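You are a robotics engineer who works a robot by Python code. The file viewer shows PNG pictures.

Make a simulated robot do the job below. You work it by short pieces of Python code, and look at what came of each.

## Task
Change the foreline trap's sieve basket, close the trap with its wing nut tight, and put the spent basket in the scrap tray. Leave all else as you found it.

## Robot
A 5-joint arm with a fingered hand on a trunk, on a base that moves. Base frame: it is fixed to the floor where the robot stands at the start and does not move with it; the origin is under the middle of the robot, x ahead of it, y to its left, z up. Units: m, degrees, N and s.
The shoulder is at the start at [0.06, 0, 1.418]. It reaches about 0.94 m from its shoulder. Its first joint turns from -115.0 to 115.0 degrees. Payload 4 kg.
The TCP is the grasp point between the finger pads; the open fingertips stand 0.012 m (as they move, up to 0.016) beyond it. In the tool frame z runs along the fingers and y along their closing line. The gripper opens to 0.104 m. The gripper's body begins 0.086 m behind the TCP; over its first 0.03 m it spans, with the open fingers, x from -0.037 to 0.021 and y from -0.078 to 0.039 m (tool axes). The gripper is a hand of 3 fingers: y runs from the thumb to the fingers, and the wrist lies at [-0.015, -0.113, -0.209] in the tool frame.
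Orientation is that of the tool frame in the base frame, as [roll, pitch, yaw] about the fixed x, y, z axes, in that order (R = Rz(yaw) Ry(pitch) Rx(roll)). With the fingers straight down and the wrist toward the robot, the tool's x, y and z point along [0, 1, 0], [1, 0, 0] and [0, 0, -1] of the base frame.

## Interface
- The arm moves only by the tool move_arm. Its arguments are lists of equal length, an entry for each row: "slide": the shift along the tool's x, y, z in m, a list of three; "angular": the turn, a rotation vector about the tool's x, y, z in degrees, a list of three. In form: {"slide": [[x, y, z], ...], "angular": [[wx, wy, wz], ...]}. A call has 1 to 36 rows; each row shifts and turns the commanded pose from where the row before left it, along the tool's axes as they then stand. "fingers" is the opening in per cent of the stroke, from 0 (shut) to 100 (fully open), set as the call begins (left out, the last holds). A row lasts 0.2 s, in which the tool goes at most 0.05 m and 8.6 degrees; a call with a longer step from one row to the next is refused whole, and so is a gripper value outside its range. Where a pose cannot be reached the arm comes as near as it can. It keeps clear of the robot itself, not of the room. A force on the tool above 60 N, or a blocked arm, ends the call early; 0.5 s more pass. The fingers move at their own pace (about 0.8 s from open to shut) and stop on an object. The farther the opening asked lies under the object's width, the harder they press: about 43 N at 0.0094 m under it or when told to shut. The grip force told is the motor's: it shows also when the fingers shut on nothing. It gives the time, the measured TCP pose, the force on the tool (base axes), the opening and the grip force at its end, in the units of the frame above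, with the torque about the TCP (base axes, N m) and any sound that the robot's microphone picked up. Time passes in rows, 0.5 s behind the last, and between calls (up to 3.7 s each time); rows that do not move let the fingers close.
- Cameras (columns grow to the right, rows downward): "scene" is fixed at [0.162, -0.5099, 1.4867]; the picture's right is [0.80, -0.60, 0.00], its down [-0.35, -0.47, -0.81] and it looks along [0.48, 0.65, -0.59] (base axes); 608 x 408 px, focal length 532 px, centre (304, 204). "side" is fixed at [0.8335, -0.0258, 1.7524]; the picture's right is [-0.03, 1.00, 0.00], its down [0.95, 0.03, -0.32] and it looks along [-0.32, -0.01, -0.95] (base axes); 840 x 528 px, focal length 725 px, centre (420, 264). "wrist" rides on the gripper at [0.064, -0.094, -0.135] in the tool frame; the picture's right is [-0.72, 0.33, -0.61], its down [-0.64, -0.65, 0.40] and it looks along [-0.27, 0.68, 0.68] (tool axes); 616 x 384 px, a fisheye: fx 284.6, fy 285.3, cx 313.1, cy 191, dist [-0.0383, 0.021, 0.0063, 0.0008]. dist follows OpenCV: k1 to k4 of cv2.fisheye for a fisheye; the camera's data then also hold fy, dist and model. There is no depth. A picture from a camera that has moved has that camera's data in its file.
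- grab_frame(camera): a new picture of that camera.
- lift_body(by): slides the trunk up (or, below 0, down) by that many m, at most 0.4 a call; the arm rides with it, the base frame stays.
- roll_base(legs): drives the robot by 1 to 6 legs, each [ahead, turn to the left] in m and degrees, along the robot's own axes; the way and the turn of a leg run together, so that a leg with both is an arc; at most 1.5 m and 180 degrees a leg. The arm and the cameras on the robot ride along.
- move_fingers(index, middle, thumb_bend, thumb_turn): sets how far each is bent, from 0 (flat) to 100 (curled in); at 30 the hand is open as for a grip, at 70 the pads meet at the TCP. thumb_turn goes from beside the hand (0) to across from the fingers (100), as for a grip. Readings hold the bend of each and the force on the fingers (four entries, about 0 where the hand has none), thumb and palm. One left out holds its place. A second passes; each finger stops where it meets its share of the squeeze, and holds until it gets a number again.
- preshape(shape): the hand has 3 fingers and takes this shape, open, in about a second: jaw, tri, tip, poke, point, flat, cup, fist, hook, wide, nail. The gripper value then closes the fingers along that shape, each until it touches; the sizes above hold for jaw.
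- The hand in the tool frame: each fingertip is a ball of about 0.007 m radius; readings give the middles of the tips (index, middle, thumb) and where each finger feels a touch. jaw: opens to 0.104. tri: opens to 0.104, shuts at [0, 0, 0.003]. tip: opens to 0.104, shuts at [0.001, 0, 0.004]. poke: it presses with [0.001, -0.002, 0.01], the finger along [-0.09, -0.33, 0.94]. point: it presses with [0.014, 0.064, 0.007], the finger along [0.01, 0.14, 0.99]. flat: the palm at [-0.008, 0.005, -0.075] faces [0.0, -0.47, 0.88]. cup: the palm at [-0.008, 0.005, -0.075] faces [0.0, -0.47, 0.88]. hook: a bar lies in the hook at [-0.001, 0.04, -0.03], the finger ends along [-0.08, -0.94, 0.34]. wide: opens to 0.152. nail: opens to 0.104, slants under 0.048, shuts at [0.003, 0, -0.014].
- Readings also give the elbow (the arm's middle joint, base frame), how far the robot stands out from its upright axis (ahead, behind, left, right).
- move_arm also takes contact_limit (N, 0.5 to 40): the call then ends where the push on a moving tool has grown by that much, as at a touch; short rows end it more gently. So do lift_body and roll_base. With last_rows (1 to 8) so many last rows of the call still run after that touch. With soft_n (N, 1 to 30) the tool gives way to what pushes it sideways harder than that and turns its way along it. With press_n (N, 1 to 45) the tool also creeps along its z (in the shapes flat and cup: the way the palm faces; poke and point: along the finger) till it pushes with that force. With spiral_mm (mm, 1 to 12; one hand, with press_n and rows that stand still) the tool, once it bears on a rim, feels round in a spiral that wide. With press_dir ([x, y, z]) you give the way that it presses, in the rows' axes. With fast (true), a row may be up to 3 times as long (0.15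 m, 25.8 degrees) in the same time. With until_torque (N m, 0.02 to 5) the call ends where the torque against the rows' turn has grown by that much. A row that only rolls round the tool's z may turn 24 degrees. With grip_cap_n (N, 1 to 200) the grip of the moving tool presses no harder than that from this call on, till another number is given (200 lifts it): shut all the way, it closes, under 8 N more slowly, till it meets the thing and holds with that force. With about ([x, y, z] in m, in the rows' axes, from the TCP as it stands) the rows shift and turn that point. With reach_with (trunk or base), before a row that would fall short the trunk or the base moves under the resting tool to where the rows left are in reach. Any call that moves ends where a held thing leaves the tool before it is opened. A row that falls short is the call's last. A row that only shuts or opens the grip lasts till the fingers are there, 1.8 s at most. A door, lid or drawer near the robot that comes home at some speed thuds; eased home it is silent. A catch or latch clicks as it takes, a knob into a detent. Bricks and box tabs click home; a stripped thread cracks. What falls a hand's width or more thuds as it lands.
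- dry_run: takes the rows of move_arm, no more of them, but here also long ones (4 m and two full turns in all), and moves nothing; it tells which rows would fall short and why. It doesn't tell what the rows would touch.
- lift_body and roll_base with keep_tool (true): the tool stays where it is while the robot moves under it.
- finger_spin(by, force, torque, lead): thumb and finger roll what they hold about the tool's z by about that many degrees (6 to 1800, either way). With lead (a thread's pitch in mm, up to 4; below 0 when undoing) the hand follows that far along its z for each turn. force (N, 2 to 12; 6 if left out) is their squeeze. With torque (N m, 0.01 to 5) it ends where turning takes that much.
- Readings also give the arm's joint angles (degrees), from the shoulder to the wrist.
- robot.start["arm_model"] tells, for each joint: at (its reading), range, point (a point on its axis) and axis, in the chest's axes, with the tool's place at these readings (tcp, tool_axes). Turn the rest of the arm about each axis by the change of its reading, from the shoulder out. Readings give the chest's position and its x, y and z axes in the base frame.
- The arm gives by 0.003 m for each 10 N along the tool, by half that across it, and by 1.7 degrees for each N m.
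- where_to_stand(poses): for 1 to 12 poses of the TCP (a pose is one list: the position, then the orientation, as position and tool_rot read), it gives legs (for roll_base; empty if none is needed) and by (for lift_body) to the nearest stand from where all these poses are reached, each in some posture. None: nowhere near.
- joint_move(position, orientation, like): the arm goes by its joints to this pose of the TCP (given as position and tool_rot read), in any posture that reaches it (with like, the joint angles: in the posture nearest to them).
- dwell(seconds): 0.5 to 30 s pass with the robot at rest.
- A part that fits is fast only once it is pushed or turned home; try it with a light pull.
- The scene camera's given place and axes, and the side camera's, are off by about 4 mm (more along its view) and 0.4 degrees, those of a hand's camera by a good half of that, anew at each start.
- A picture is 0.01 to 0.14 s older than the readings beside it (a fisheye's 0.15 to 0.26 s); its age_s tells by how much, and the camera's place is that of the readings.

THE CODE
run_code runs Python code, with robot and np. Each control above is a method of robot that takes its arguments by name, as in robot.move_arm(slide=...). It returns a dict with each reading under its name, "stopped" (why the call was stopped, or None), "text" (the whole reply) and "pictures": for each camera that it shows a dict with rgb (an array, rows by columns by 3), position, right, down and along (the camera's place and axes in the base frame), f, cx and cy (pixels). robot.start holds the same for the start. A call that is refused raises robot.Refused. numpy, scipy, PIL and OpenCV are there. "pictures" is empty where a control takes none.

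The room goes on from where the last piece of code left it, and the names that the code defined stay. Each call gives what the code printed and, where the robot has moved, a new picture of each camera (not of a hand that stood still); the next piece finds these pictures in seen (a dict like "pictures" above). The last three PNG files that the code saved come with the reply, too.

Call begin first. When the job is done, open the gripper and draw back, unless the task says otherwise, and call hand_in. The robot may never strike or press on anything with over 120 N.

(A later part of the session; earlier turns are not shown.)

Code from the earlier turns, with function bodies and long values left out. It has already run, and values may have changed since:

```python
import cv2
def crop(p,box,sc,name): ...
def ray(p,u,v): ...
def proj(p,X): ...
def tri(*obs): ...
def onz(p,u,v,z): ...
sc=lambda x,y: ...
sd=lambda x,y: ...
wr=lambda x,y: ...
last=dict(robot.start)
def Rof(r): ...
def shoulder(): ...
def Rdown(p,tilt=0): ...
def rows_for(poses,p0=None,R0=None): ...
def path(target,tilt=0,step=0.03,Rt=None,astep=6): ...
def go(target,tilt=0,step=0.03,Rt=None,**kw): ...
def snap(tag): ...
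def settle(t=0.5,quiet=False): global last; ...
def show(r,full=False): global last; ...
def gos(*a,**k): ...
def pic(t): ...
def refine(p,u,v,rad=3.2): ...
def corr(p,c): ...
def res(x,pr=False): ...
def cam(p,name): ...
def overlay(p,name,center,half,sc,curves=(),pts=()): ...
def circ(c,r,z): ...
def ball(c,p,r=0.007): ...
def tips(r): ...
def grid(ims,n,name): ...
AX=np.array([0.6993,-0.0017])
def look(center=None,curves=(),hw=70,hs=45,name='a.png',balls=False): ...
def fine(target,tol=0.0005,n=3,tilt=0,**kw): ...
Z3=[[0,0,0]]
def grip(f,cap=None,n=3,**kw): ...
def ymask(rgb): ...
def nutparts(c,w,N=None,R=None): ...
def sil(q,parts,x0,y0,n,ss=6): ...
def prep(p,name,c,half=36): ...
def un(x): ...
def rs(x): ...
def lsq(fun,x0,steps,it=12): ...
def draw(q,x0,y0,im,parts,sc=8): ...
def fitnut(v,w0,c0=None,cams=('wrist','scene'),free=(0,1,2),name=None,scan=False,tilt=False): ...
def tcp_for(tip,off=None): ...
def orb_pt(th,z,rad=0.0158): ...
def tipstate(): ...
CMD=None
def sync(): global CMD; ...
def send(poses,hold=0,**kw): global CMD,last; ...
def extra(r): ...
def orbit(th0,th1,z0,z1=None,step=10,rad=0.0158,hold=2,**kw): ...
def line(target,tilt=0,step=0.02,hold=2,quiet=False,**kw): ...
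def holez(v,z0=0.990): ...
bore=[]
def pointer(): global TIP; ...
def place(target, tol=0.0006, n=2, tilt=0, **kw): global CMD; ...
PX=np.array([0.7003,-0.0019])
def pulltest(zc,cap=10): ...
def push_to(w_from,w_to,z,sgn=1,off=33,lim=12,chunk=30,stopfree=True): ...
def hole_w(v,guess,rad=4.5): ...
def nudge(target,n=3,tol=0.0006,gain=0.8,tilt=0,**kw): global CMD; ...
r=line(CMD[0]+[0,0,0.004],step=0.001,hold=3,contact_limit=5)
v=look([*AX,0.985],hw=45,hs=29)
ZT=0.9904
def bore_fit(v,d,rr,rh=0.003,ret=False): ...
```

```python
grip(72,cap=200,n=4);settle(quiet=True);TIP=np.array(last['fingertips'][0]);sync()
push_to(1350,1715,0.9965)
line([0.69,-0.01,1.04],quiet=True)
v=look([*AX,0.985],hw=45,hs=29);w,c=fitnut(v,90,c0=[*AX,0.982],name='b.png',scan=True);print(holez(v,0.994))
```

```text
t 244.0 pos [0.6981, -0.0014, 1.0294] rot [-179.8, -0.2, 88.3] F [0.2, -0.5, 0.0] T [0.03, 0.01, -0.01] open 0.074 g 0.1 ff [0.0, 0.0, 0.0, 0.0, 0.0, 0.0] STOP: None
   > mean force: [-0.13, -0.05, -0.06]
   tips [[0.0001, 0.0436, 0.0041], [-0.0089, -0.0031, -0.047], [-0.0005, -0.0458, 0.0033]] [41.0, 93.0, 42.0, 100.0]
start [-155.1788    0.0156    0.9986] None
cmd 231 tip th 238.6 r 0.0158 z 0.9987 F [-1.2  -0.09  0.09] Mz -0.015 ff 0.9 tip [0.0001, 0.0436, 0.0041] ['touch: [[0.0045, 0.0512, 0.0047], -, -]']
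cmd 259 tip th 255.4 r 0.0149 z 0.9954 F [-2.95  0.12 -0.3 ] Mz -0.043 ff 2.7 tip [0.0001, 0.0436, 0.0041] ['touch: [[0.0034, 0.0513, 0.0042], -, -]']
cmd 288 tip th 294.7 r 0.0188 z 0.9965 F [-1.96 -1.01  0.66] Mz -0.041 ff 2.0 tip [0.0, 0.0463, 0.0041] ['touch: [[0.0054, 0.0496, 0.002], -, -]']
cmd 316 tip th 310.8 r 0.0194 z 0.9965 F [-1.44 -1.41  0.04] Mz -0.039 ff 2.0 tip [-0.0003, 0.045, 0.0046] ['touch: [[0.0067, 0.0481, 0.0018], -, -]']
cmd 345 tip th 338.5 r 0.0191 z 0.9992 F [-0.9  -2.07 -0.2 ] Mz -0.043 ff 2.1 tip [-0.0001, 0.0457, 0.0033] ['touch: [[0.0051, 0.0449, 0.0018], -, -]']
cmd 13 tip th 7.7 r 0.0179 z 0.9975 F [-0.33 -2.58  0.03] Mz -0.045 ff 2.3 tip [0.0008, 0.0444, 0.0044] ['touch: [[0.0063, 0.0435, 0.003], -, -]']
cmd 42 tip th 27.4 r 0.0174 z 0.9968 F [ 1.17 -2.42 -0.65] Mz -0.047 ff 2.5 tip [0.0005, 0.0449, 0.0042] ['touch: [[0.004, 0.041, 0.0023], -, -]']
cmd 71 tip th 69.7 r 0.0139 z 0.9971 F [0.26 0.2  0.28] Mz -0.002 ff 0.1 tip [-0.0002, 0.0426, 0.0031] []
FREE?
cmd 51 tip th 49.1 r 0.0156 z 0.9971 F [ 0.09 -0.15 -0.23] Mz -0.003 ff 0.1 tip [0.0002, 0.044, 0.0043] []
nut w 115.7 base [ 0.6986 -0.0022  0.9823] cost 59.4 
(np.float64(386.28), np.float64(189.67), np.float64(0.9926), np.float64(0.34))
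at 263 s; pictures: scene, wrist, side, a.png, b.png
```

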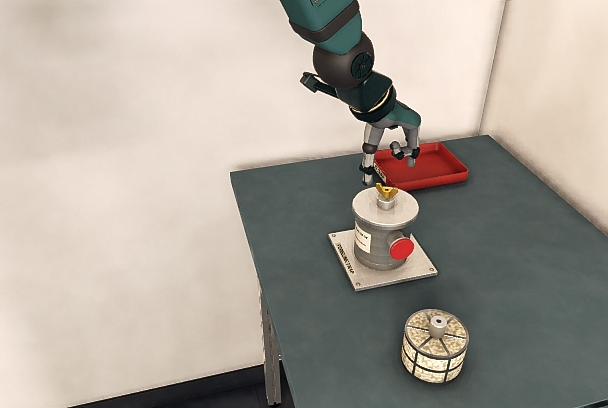

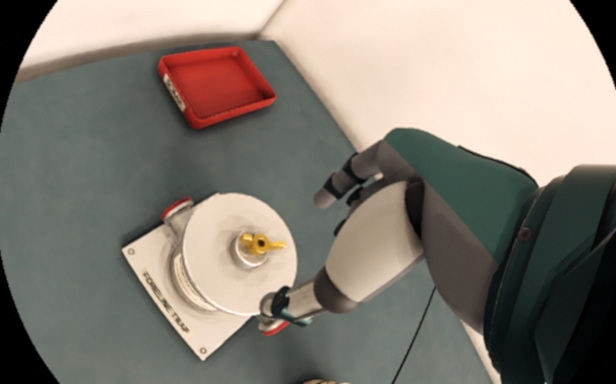

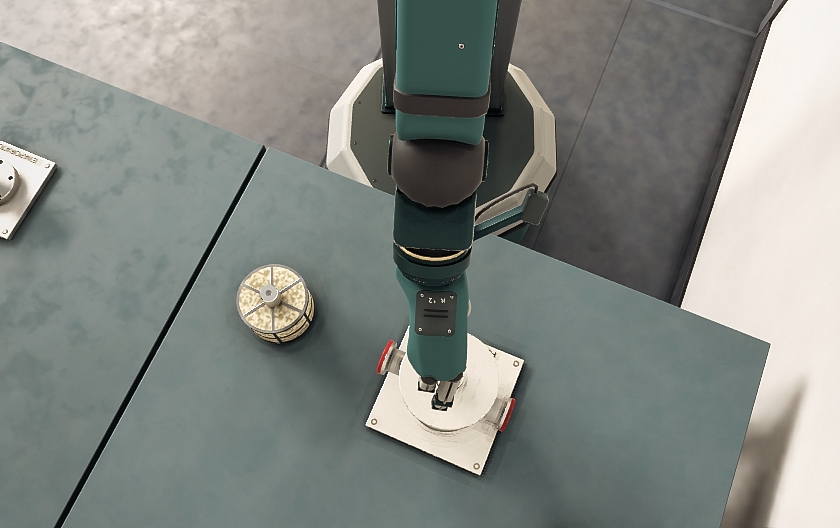

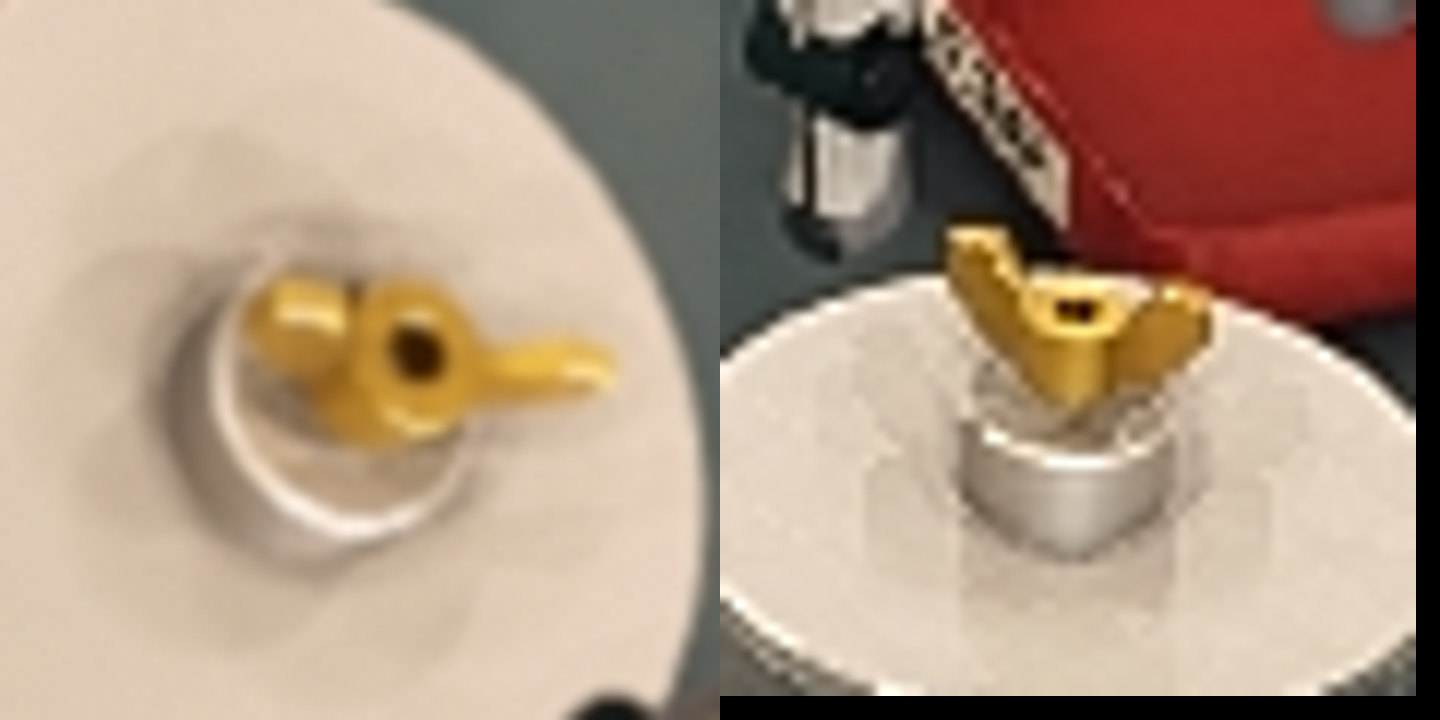

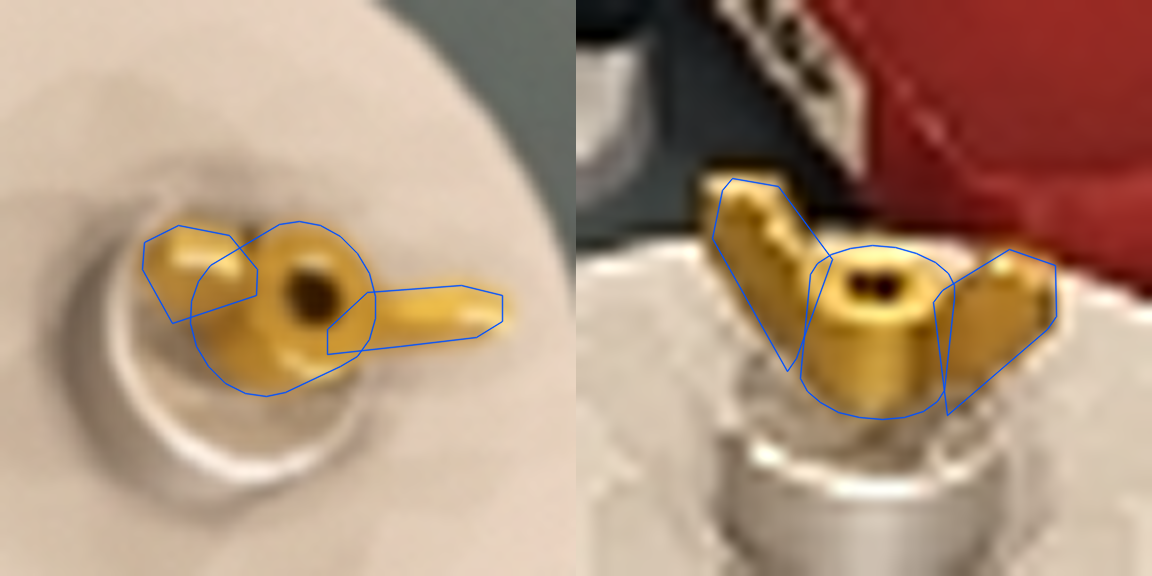

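```python
line([0.69,-0.01,1.06],quiet=True)
ims=[]
for sh in ('tri','jaw'):
    robot.preshape(shape=sh)
    for f_ in (45,30,20,13):
        r=robot.move_arm(slide=Z3*4,angular=Z3*4,fingers=f_,grip_cap_n=10);last=r;print(sh,f_,r['opening'],r['fingertips'])
    v=snap('sh');ims+=[overlay(v[n],n,np.array(last['position']),h,int(300/h)) for n,h in (('wrist',60),('scene',37))]
grid(ims,2,'a.png')
```

```text
tri 45 0.0463 [[0.009, 0.0297, 0.0039], [-0.0092, 0.0311, 0.0043], [0.0004, -0.0315, 0.0032]]
tri 30 0.0313 [[0.0084, 0.0236, 0.0033], [-0.0093, 0.0217, 0.0048], [0.0009, -0.0236, 0.0031]]
tri 20 0.0198 [[0.0091, 0.0182, 0.0036], [-0.0095, 0.0167, 0.0036], [-0.0002, -0.0182, 0.0026]]
tri 13 0.0116 [[0.0093, 0.0123, 0.0042], [-0.0087, 0.0131, 0.0031], [0.0, -0.0121, 0.0033]]
jaw 45 0.0472 [[0.0063, 0.03, 0.0044], [-0.0116, 0.0317, 0.0044], [0.0001, -0.0313, 0.0028]]
jaw 30 0.0319 [[0.0057, 0.0222, 0.0038], [-0.0113, 0.023, 0.0044], [-0.0001, -0.0234, 0.0022]]
jaw 20 0.0207 [[0.0054, 0.0158, 0.0032], [-0.0116, 0.0161, 0.004], [0.0, -0.0158, 0.0023]]
jaw 13 0.0131 [[0.0065, 0.0128, 0.0043], [-0.0106, 0.0129, 0.0032], [0.0003, -0.0138, 0.0028]]
at 279 s; pictures: scene, wrist, side, a.png
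```

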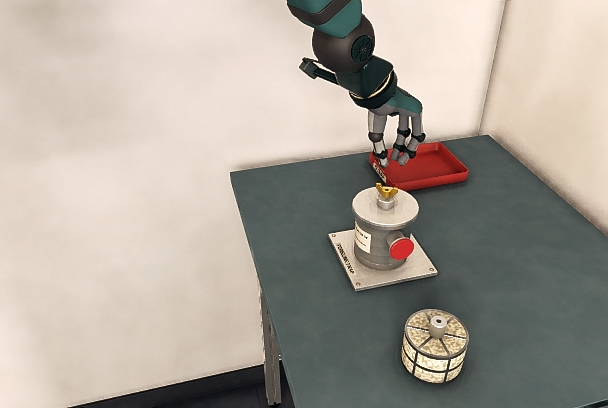

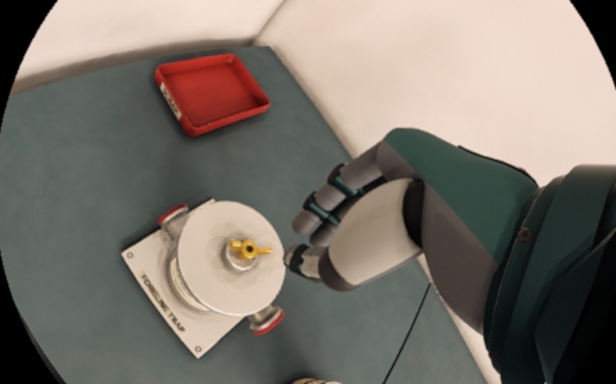

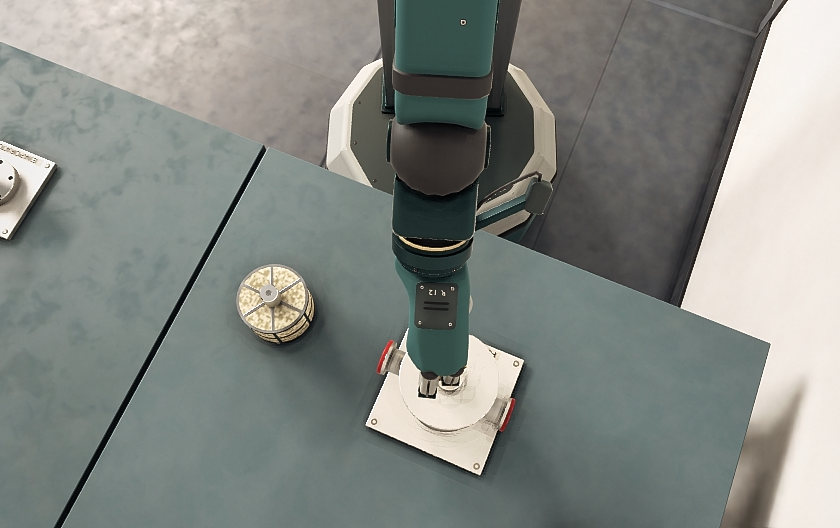

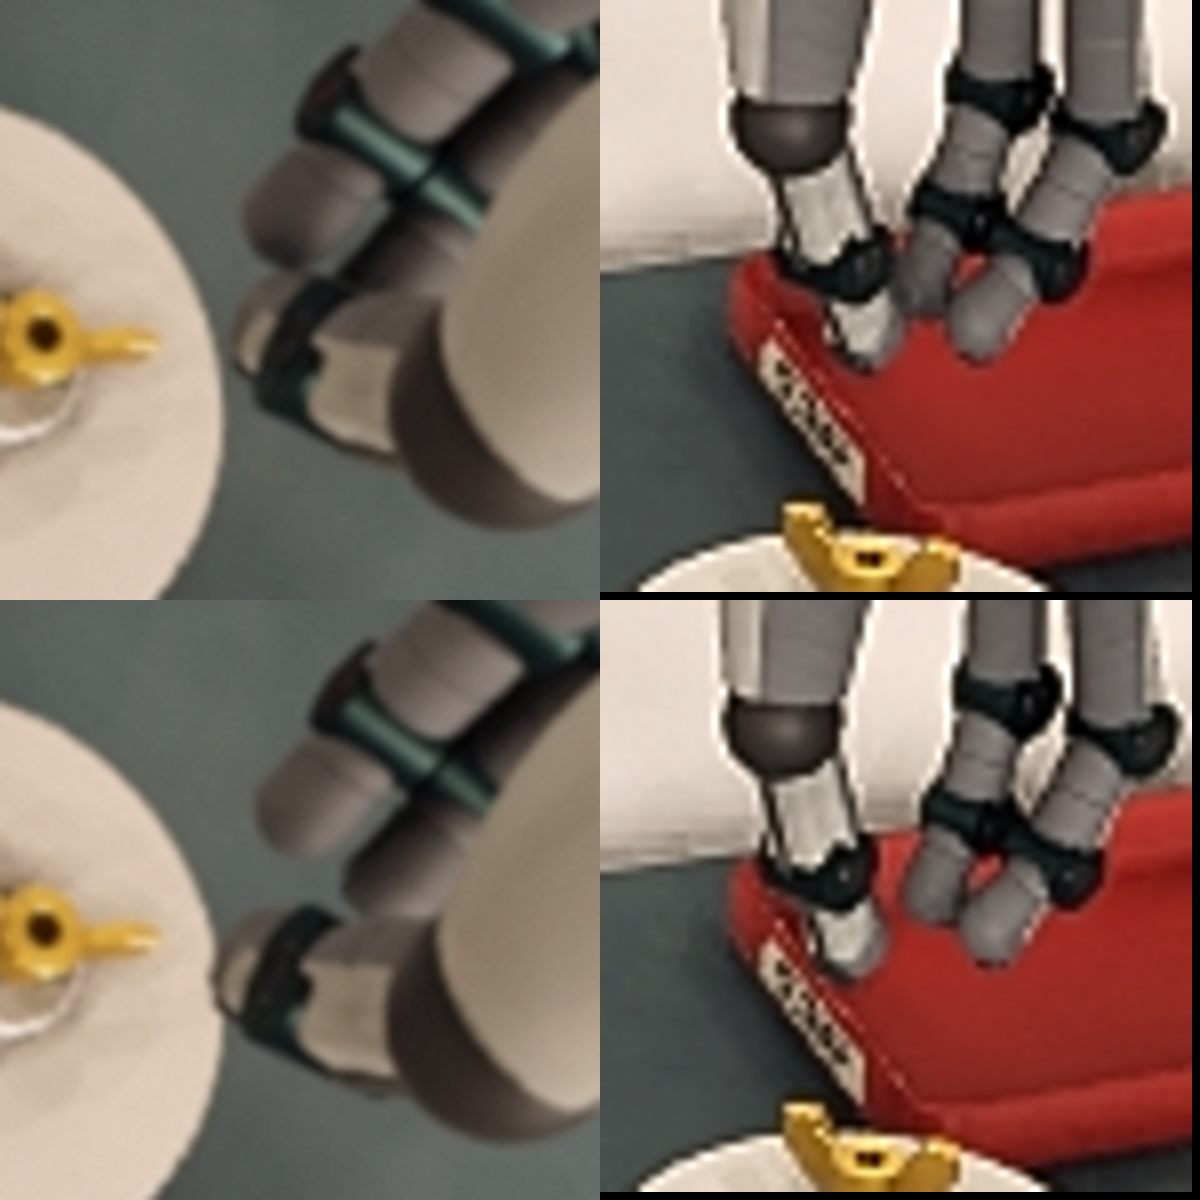

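```python
line([0.69,-0.01,1.16],quiet=True)
r=show(robot.lift_body(by=-0.1));settle();print(last['chest position'],last['joint angles']);sync()
robot.preshape(shape='tri')
PT=np.array([0.6979,-0.0012])
line([*PT,1.03],fingers=36,hold=4)
line([*PT,1.008],step=0.005,hold=3);nudge([*PT,1.008])
v=snap('h');print(hole_w(v,[*AX,0.9935]))
line(CMD[0]+[0,0,-0.0135],step=0.003,hold=3)
v=look([*AX,0.985],hw=45,hs=29,balls=True);print(hole_w(v,[*AX,0.9935]))
```

```text
t 282.7 pos [0.6931, -0.0118, 1.0609] rot [-179.9, 0.0, 87.7] F [0.7, -0.6, 0.7] T [-0.04, -0.06, 0.02] open 0.0139 g 0.0 ff [0.0, 0.0, 0.0, 0.1, 0.1, 0.0] STOP: None
t 283.2 pos [0.6936, -0.0108, 1.0615] rot [-179.9, 0.0, 87.7] F [0.0, -0.2, 0.0] T [0.0, 0.0, 0.01] open 0.0139 g 0.0 ff [0.0, 0.0, 0.0, 0.0, 0.1, 0.1] STOP: None
   > mean force: [-0.97, 0.37, -0.13]
[0.0003, 0.0015, 1.3165] [2.4, 46.1, 0.0, 95.5, 0.0, 1.4, -0.2]
t 286.1 pos [0.6987, -0.0009, 1.0295] rot [-179.9, -0.1, 88.5] F [-0.5, -0.5, -0.5] T [0.01, -0.04, -0.03] open 0.0392 g 0.1 ff [0.0, 0.0, 0.0, 0.0, 0.0, 0.0] STOP: None
   > mean force: [0.15, 0.14, 0.02]
t 287.9 pos [0.6971, -0.0032, 1.0085] rot [-179.9, 0.0, 88.5] F [0.6, 0.4, 0.0] T [0.02, 0.01, -0.01] open 0.0363 g 0.1 ff [0.0, 0.0, 0.0, 0.0, 0.0, 0.0] STOP: None
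   > mean force: [0.03, 0.24, -0.15]
nudged [0.6983, -0.0007, 1.0099] cmd-meas [ 0.16  1.74 -0.78]
(array([ 0.7006, -0.0017,  0.9935]), array([-0.001 ,  0.0023,  0.0164]))
t 292.3 pos [0.6996, 0.0, 0.9957] rot [179.9, -0.1, 88.7] F [-1.0, -0.5, 1.0] T [-0.01, -0.01, -0.03] open 0.0363 g 0.0 ff [0.0, 0.1, 0.1, 0.0, 0.0, 0.0] STOP: None
   > mean force: [-0.02, -0.01, 0.02]
(array([ 0.7001, -0.002 ,  0.9935]), array([-0.002 ,  0.0005,  0.0022]))
at 292 s; pictures: scene, wrist, side, a.png
```

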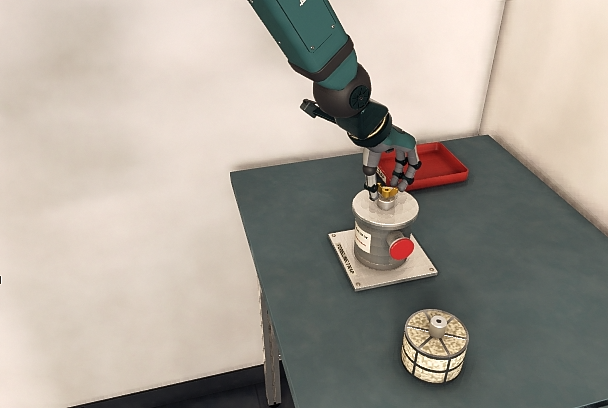

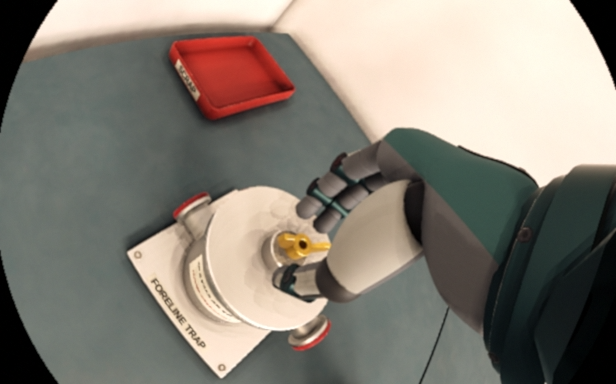

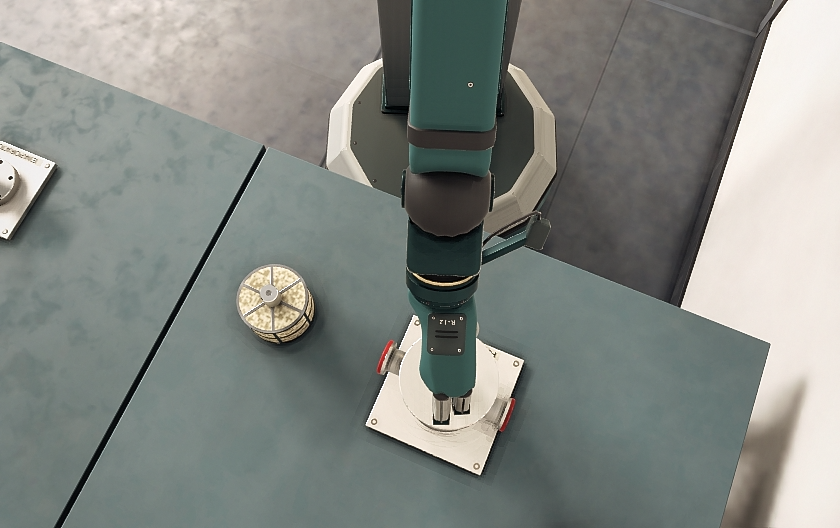

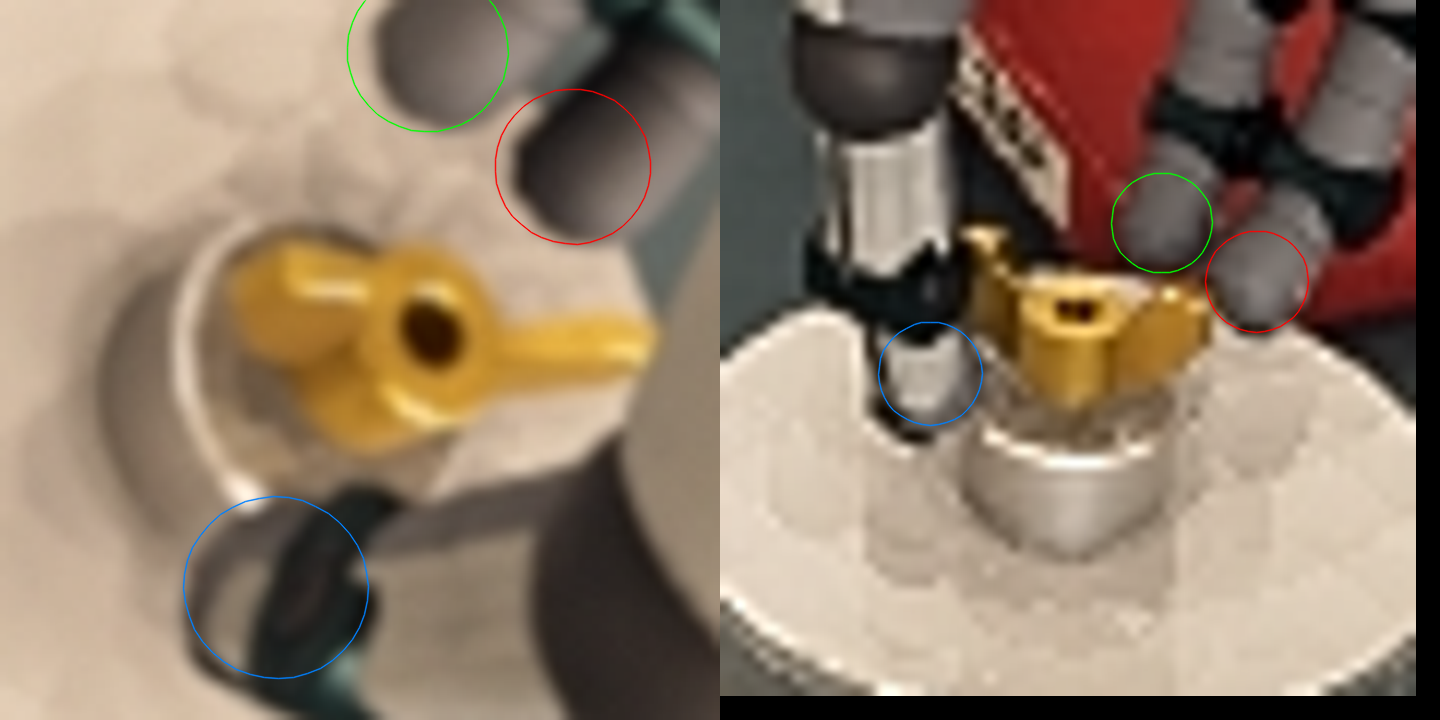

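```python
line(CMD[0]+[-0.0008,-0.0009,-0.001],hold=4)
grip(0,cap=7,n=10);print(extra(last))
v=look([*AX,0.985],hw=45,hs=29)
```

```text
t 293.4 pos [0.6981, -0.0, 0.9954] rot [179.9, 0.0, 88.7] F [0.0, 0.4, -0.9] T [-0.01, 0.0, 0.0] open 0.0363 g 0.0 ff [0.1, 0.1, 0.0, 0.1, 0.0, 0.0] STOP: None
   > mean force: [-0.07, 0.01, -0.44]
t 297.6 pos [0.7002, 0.0006, 0.995] rot [179.8, 0.0, 88.7] F [5.0, 1.0, -0.5] T [-0.03, -0.03, -0.03] open 0.0114 g 7.6 ff [3.8, 4.9, 0.1, 0.0, 2.6, 0.1] STOP: None
   > mean force: [3.0, -0.14, -0.02]
   > touch: [[0.0058, 0.0048, 0.0036], [-0.0063, 0.0036, 0.0029], [-0.0003, -0.008, 0.0017]]
   tips [[0.0085, 0.0078, 0.0038], [-0.0091, 0.0079, 0.0039], [0.0009, -0.0135, 0.0027]] [69.0, 70.0, 62.0, 100.0]
['touch: [[0.0058, 0.0048, 0.0036], [-0.0063, 0.0036, 0.0029], [-0.0003, -0.008, 0.0017]]']
at 298 s; pictures: scene, wrist, side, a.png
```

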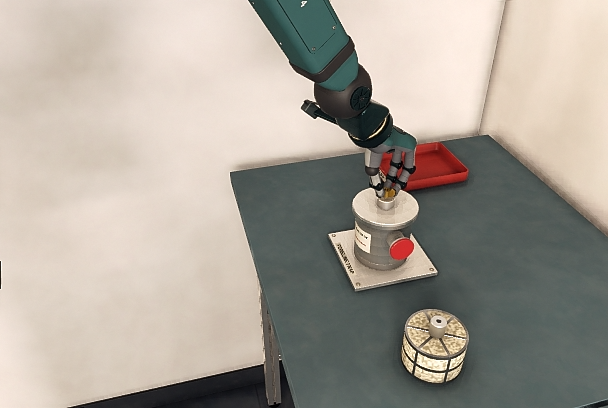

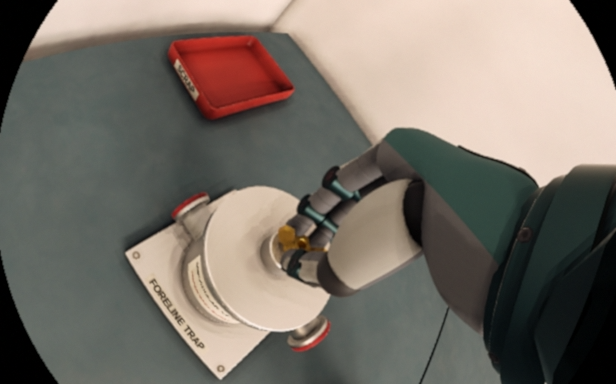

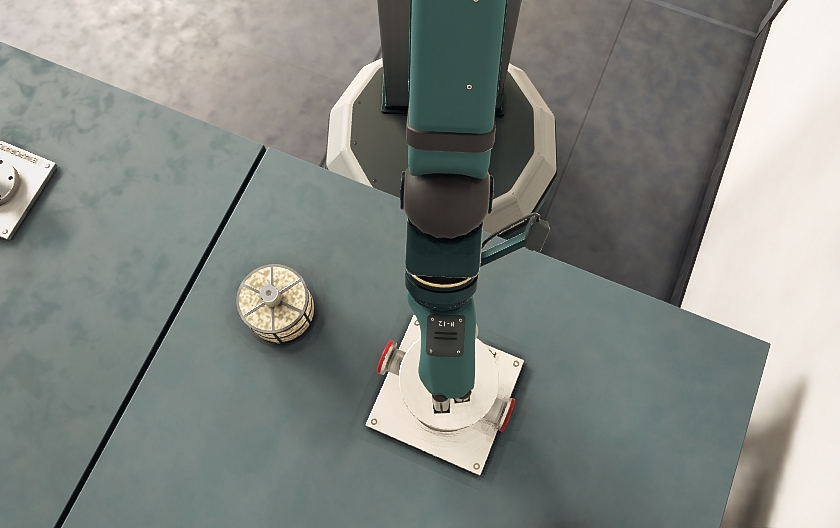

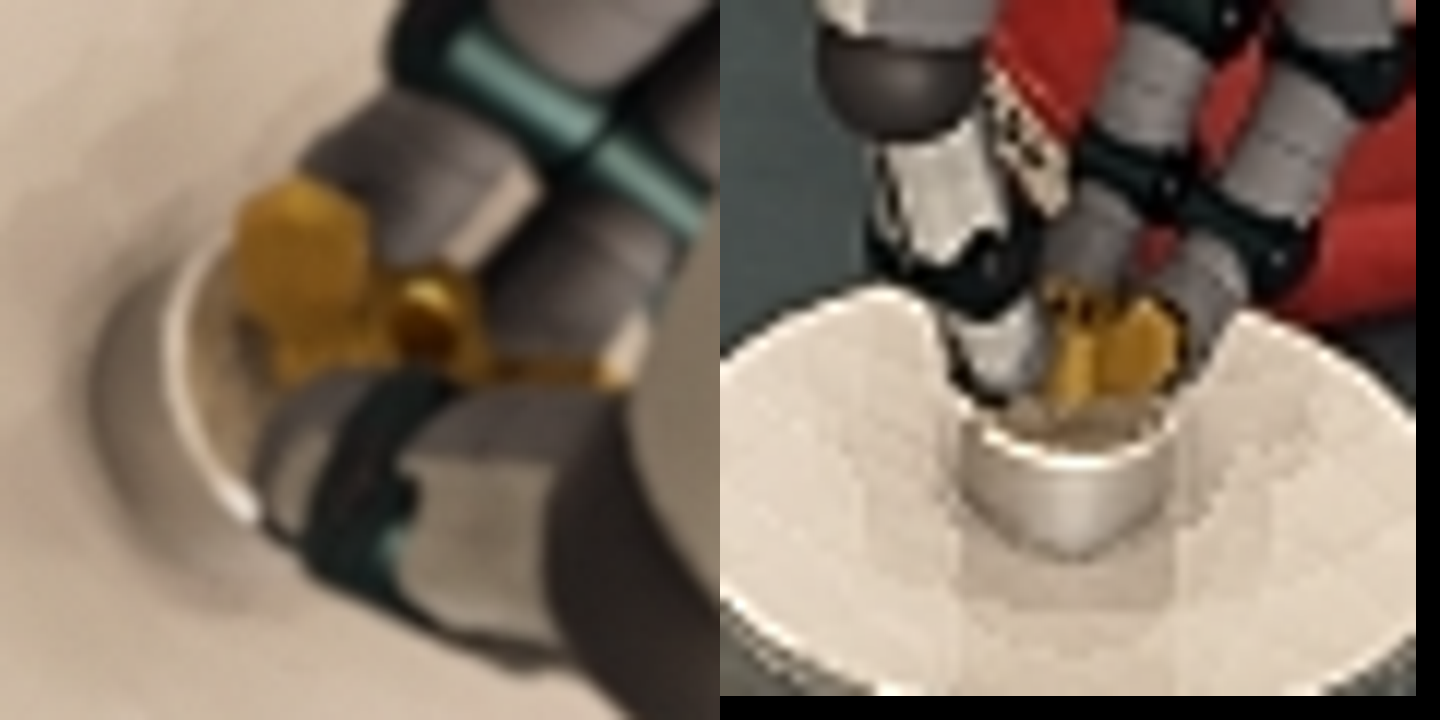

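```python
line(CMD[0]+[0.0012,0,0],hold=4);print(last['fingertips'])
NUT_ON=dict(pos=np.array(last['position']),cmd=CMD[0].copy());vN0=snap('nut_on')
r=line(CMD[0]+[0,0,0.012],step=0.001,hold=3,contact_limit=4);print(r['fingertips'])
v=look([*AX,0.99],hw=45,hs=29)
```

```text
t 298.7 pos [0.7003, 0.0005, 0.9955] rot [179.8, 0.0, 88.7] F [5.0, -0.5, 0.4] T [-0.01, -0.03, 0.01] open 0.0113 g 6.8 ff [3.5, 4.6, 0.0, 0.0, 2.9, 0.1] STOP: None
   > mean force: [4.53, -0.06, 0.04]
   > touch: [[0.0064, 0.0041, 0.0044], [-0.0059, 0.0042, 0.0035], [0.0003, -0.0078, 0.0017]]
[[0.0085, 0.0078, 0.0038], [-0.0091, 0.0079, 0.0039], [0.0011, -0.0147, 0.0019]]
t 302.1 pos [0.6982, -0.0007, 1.006] rot [179.9, 0.0, 88.7] F [0.4, -0.5, -0.1] T [0.04, 0.0, -0.03] open 0.01 g 7.1 ff [2.5, 4.0, 0.0, 0.0, 5.3, 0.0] STOP: None
   > mean force: [-0.22, -0.41, -0.23]
   > touch: [[0.0045, 0.0019, 0.0039], [-0.0069, 0.0024, 0.0039], [-0.0007, -0.009, 0.0014]]
[[0.008, 0.0073, 0.0043], [-0.0093, 0.0057, 0.0032], [0.0014, -0.016, 0.0017]]
at 302 s; pictures: scene, wrist, side, a.png
```

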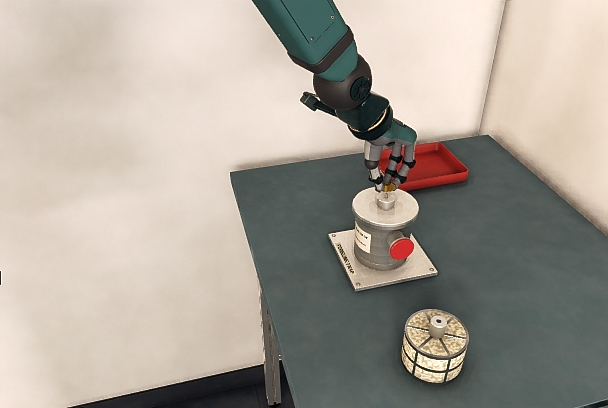

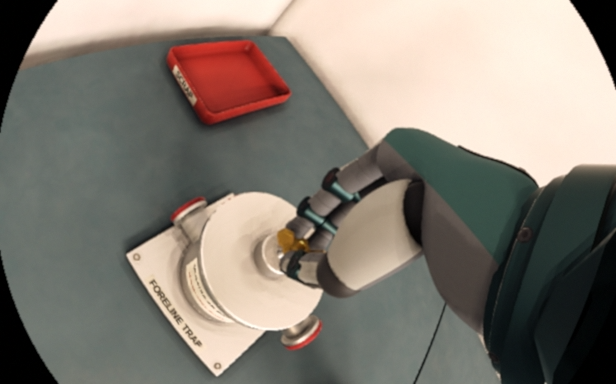

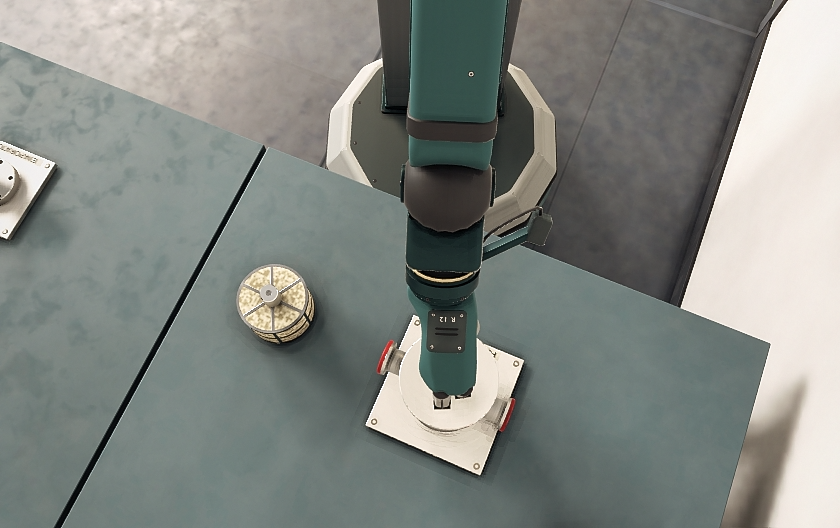

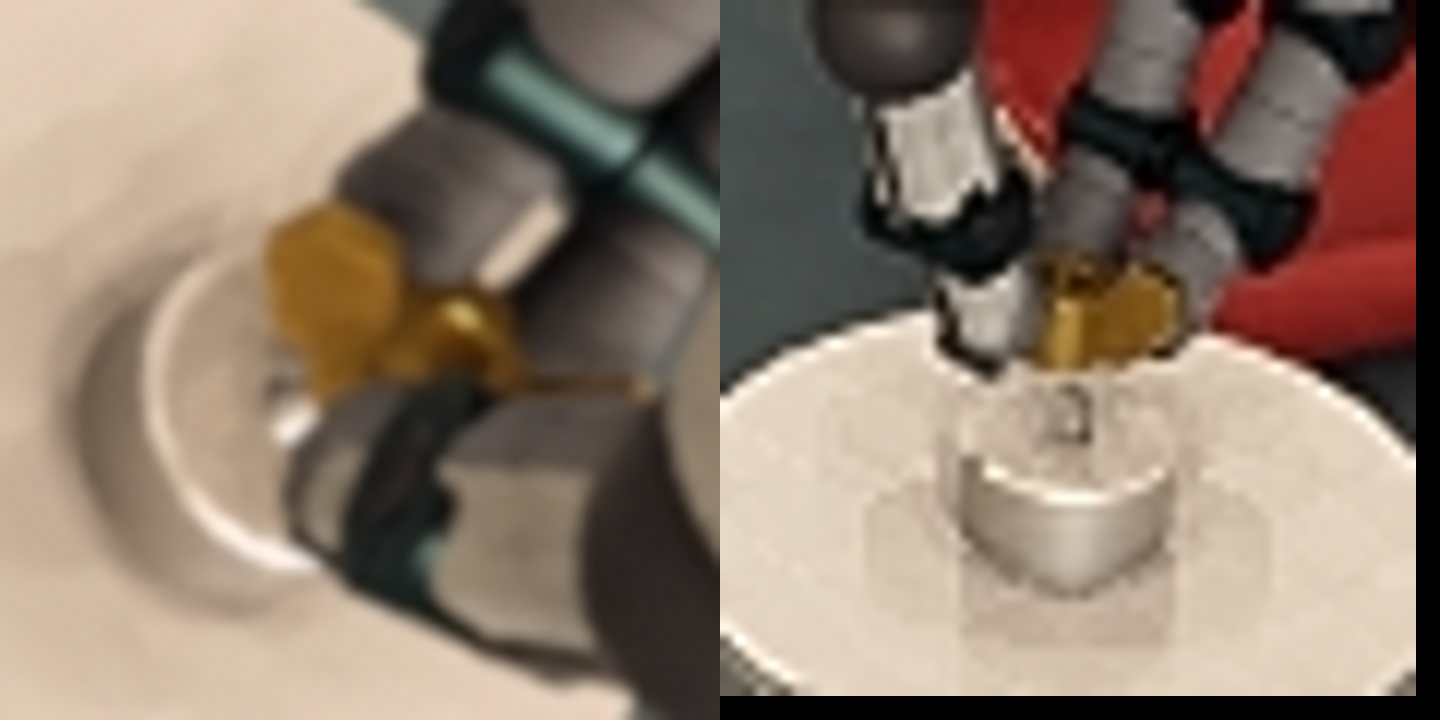

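```python
line([*CMD[0][:2],1.03],step=0.008,quiet=True)
NP=np.array([0.545,-0.07])
line([*NP,1.03],step=0.02,quiet=True)
line([*NP,0.88],step=0.015,hold=3);print(last['fingertips'])
v=look(np.array(last['position'])+[0,0,-0.01],hw=45,hs=35)
```

```text
t 308.4 pos [0.5465, -0.0686, 0.8821] rot [179.8, -0.2, 80.0] F [0.3, -0.1, -0.1] T [0.0, -0.01, -0.01] open 0.0 g 7.5 ff [0.0, 0.0, 0.0, 0.1, 0.1, 0.0] STOP: None
   > mean force: [0.2, -0.32, -0.06]
[[0.0082, -0.0004, 0.0023], [-0.0093, 0.0021, 0.0031], [-0.001, -0.0069, 0.0032]]
at 308 s; pictures: scene, wrist, side, a.png
```

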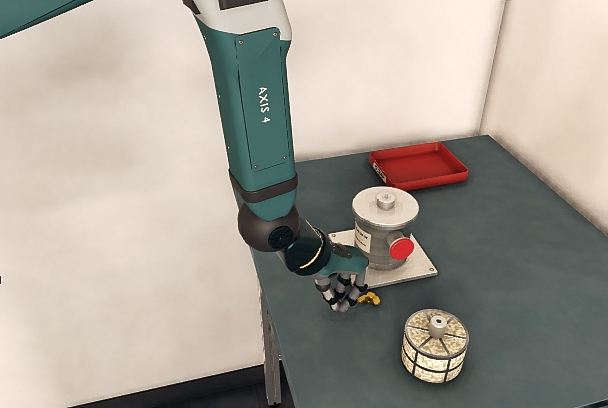

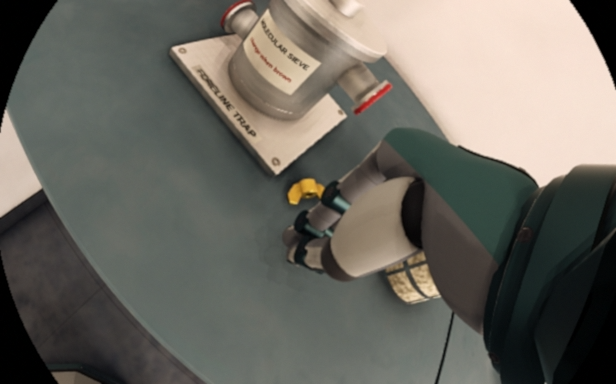

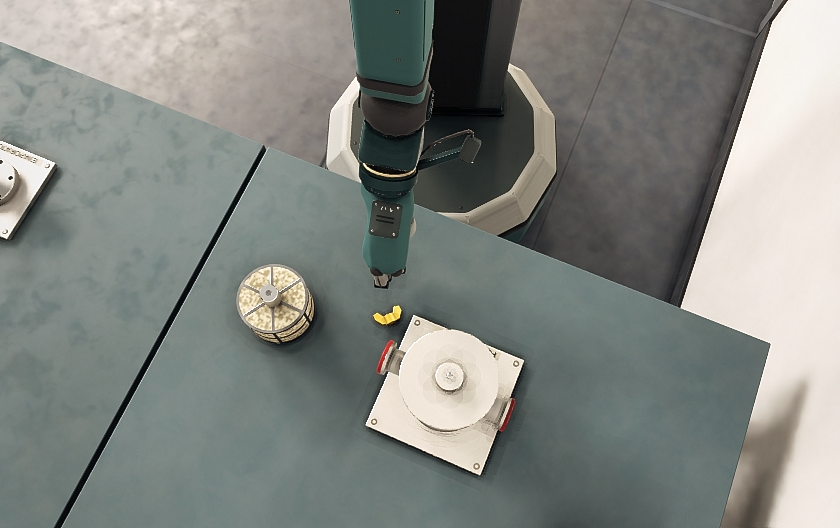

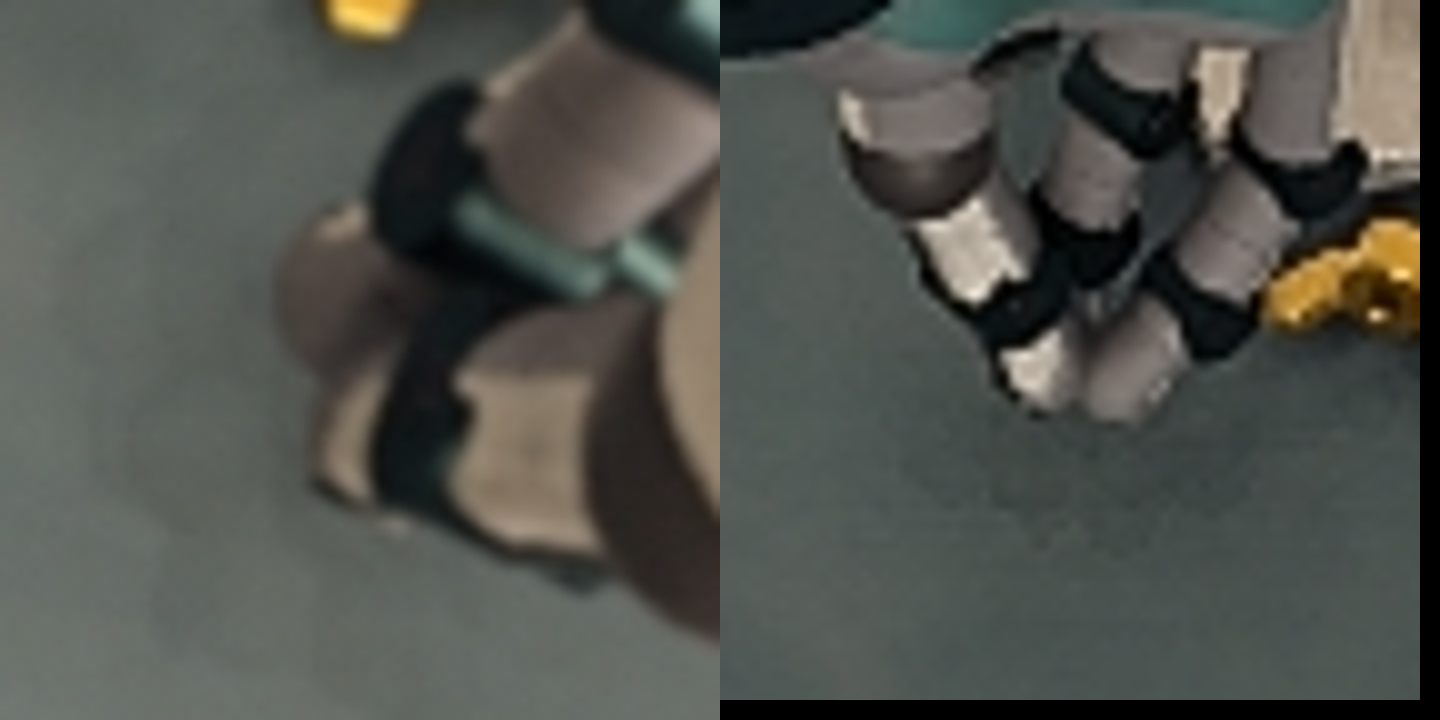

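```python
_send=send
def send(poses,hold=0,**kw):
    r=_send(poses,hold,**kw)
    e=[l for l in extra(r) if not l.startswith('touch')]
    if e: print('   !!',e)
    return r
line([0.545,-0.07,0.93],quiet=True)
robot.preshape(shape='tip');grip(100,cap=200)
nv=[]
for p in ([0.57,-0.10,0.91],[0.60,-0.135,0.985],[0.53,-0.075,0.905]):
    line([*CMD[0][:2],max(CMD[0][2],p[2])],quiet=True);line([p[0],p[1],max(CMD[0][2],p[2])],quiet=True);line(p,quiet=True,hold=3);settle(quiet=True);nv.append(snap('lying'))
c=onz(cam(nv[-1]['side'],'side'),388,317,0.857);print(c)
grid([overlay(v['wrist'],'wrist',c,30,10) for v in nv]+[overlay(nv[-1]['side'],'side',c,25,12)],2,'a.png')
grid([overlay(nv[-1]['scene'],'scene',c,25,16)],1,'b.png')
```

```text
t 311.4 pos [0.5436, -0.0708, 0.9315] rot [179.8, -0.2, 79.9] F [-0.6, 0.2, 0.1] T [0.02, 0.02, 0.01] open 0.0973 g 0.0 ff [0.0, 0.0, 0.0, 0.0, 0.0, 0.0] STOP: None
   > mean force: [-0.33, 0.23, 0.0]
   tips [[0.0002, 0.0595, 0.0017], [-0.0094, -0.0046, -0.047], [0.0, -0.059, 0.0008]] [30.0, 93.0, 35.0, 98.0]
[ 0.606  -0.0763  0.857 ]
at 332 s; pictures: scene, wrist, side, a.png, b.png
```

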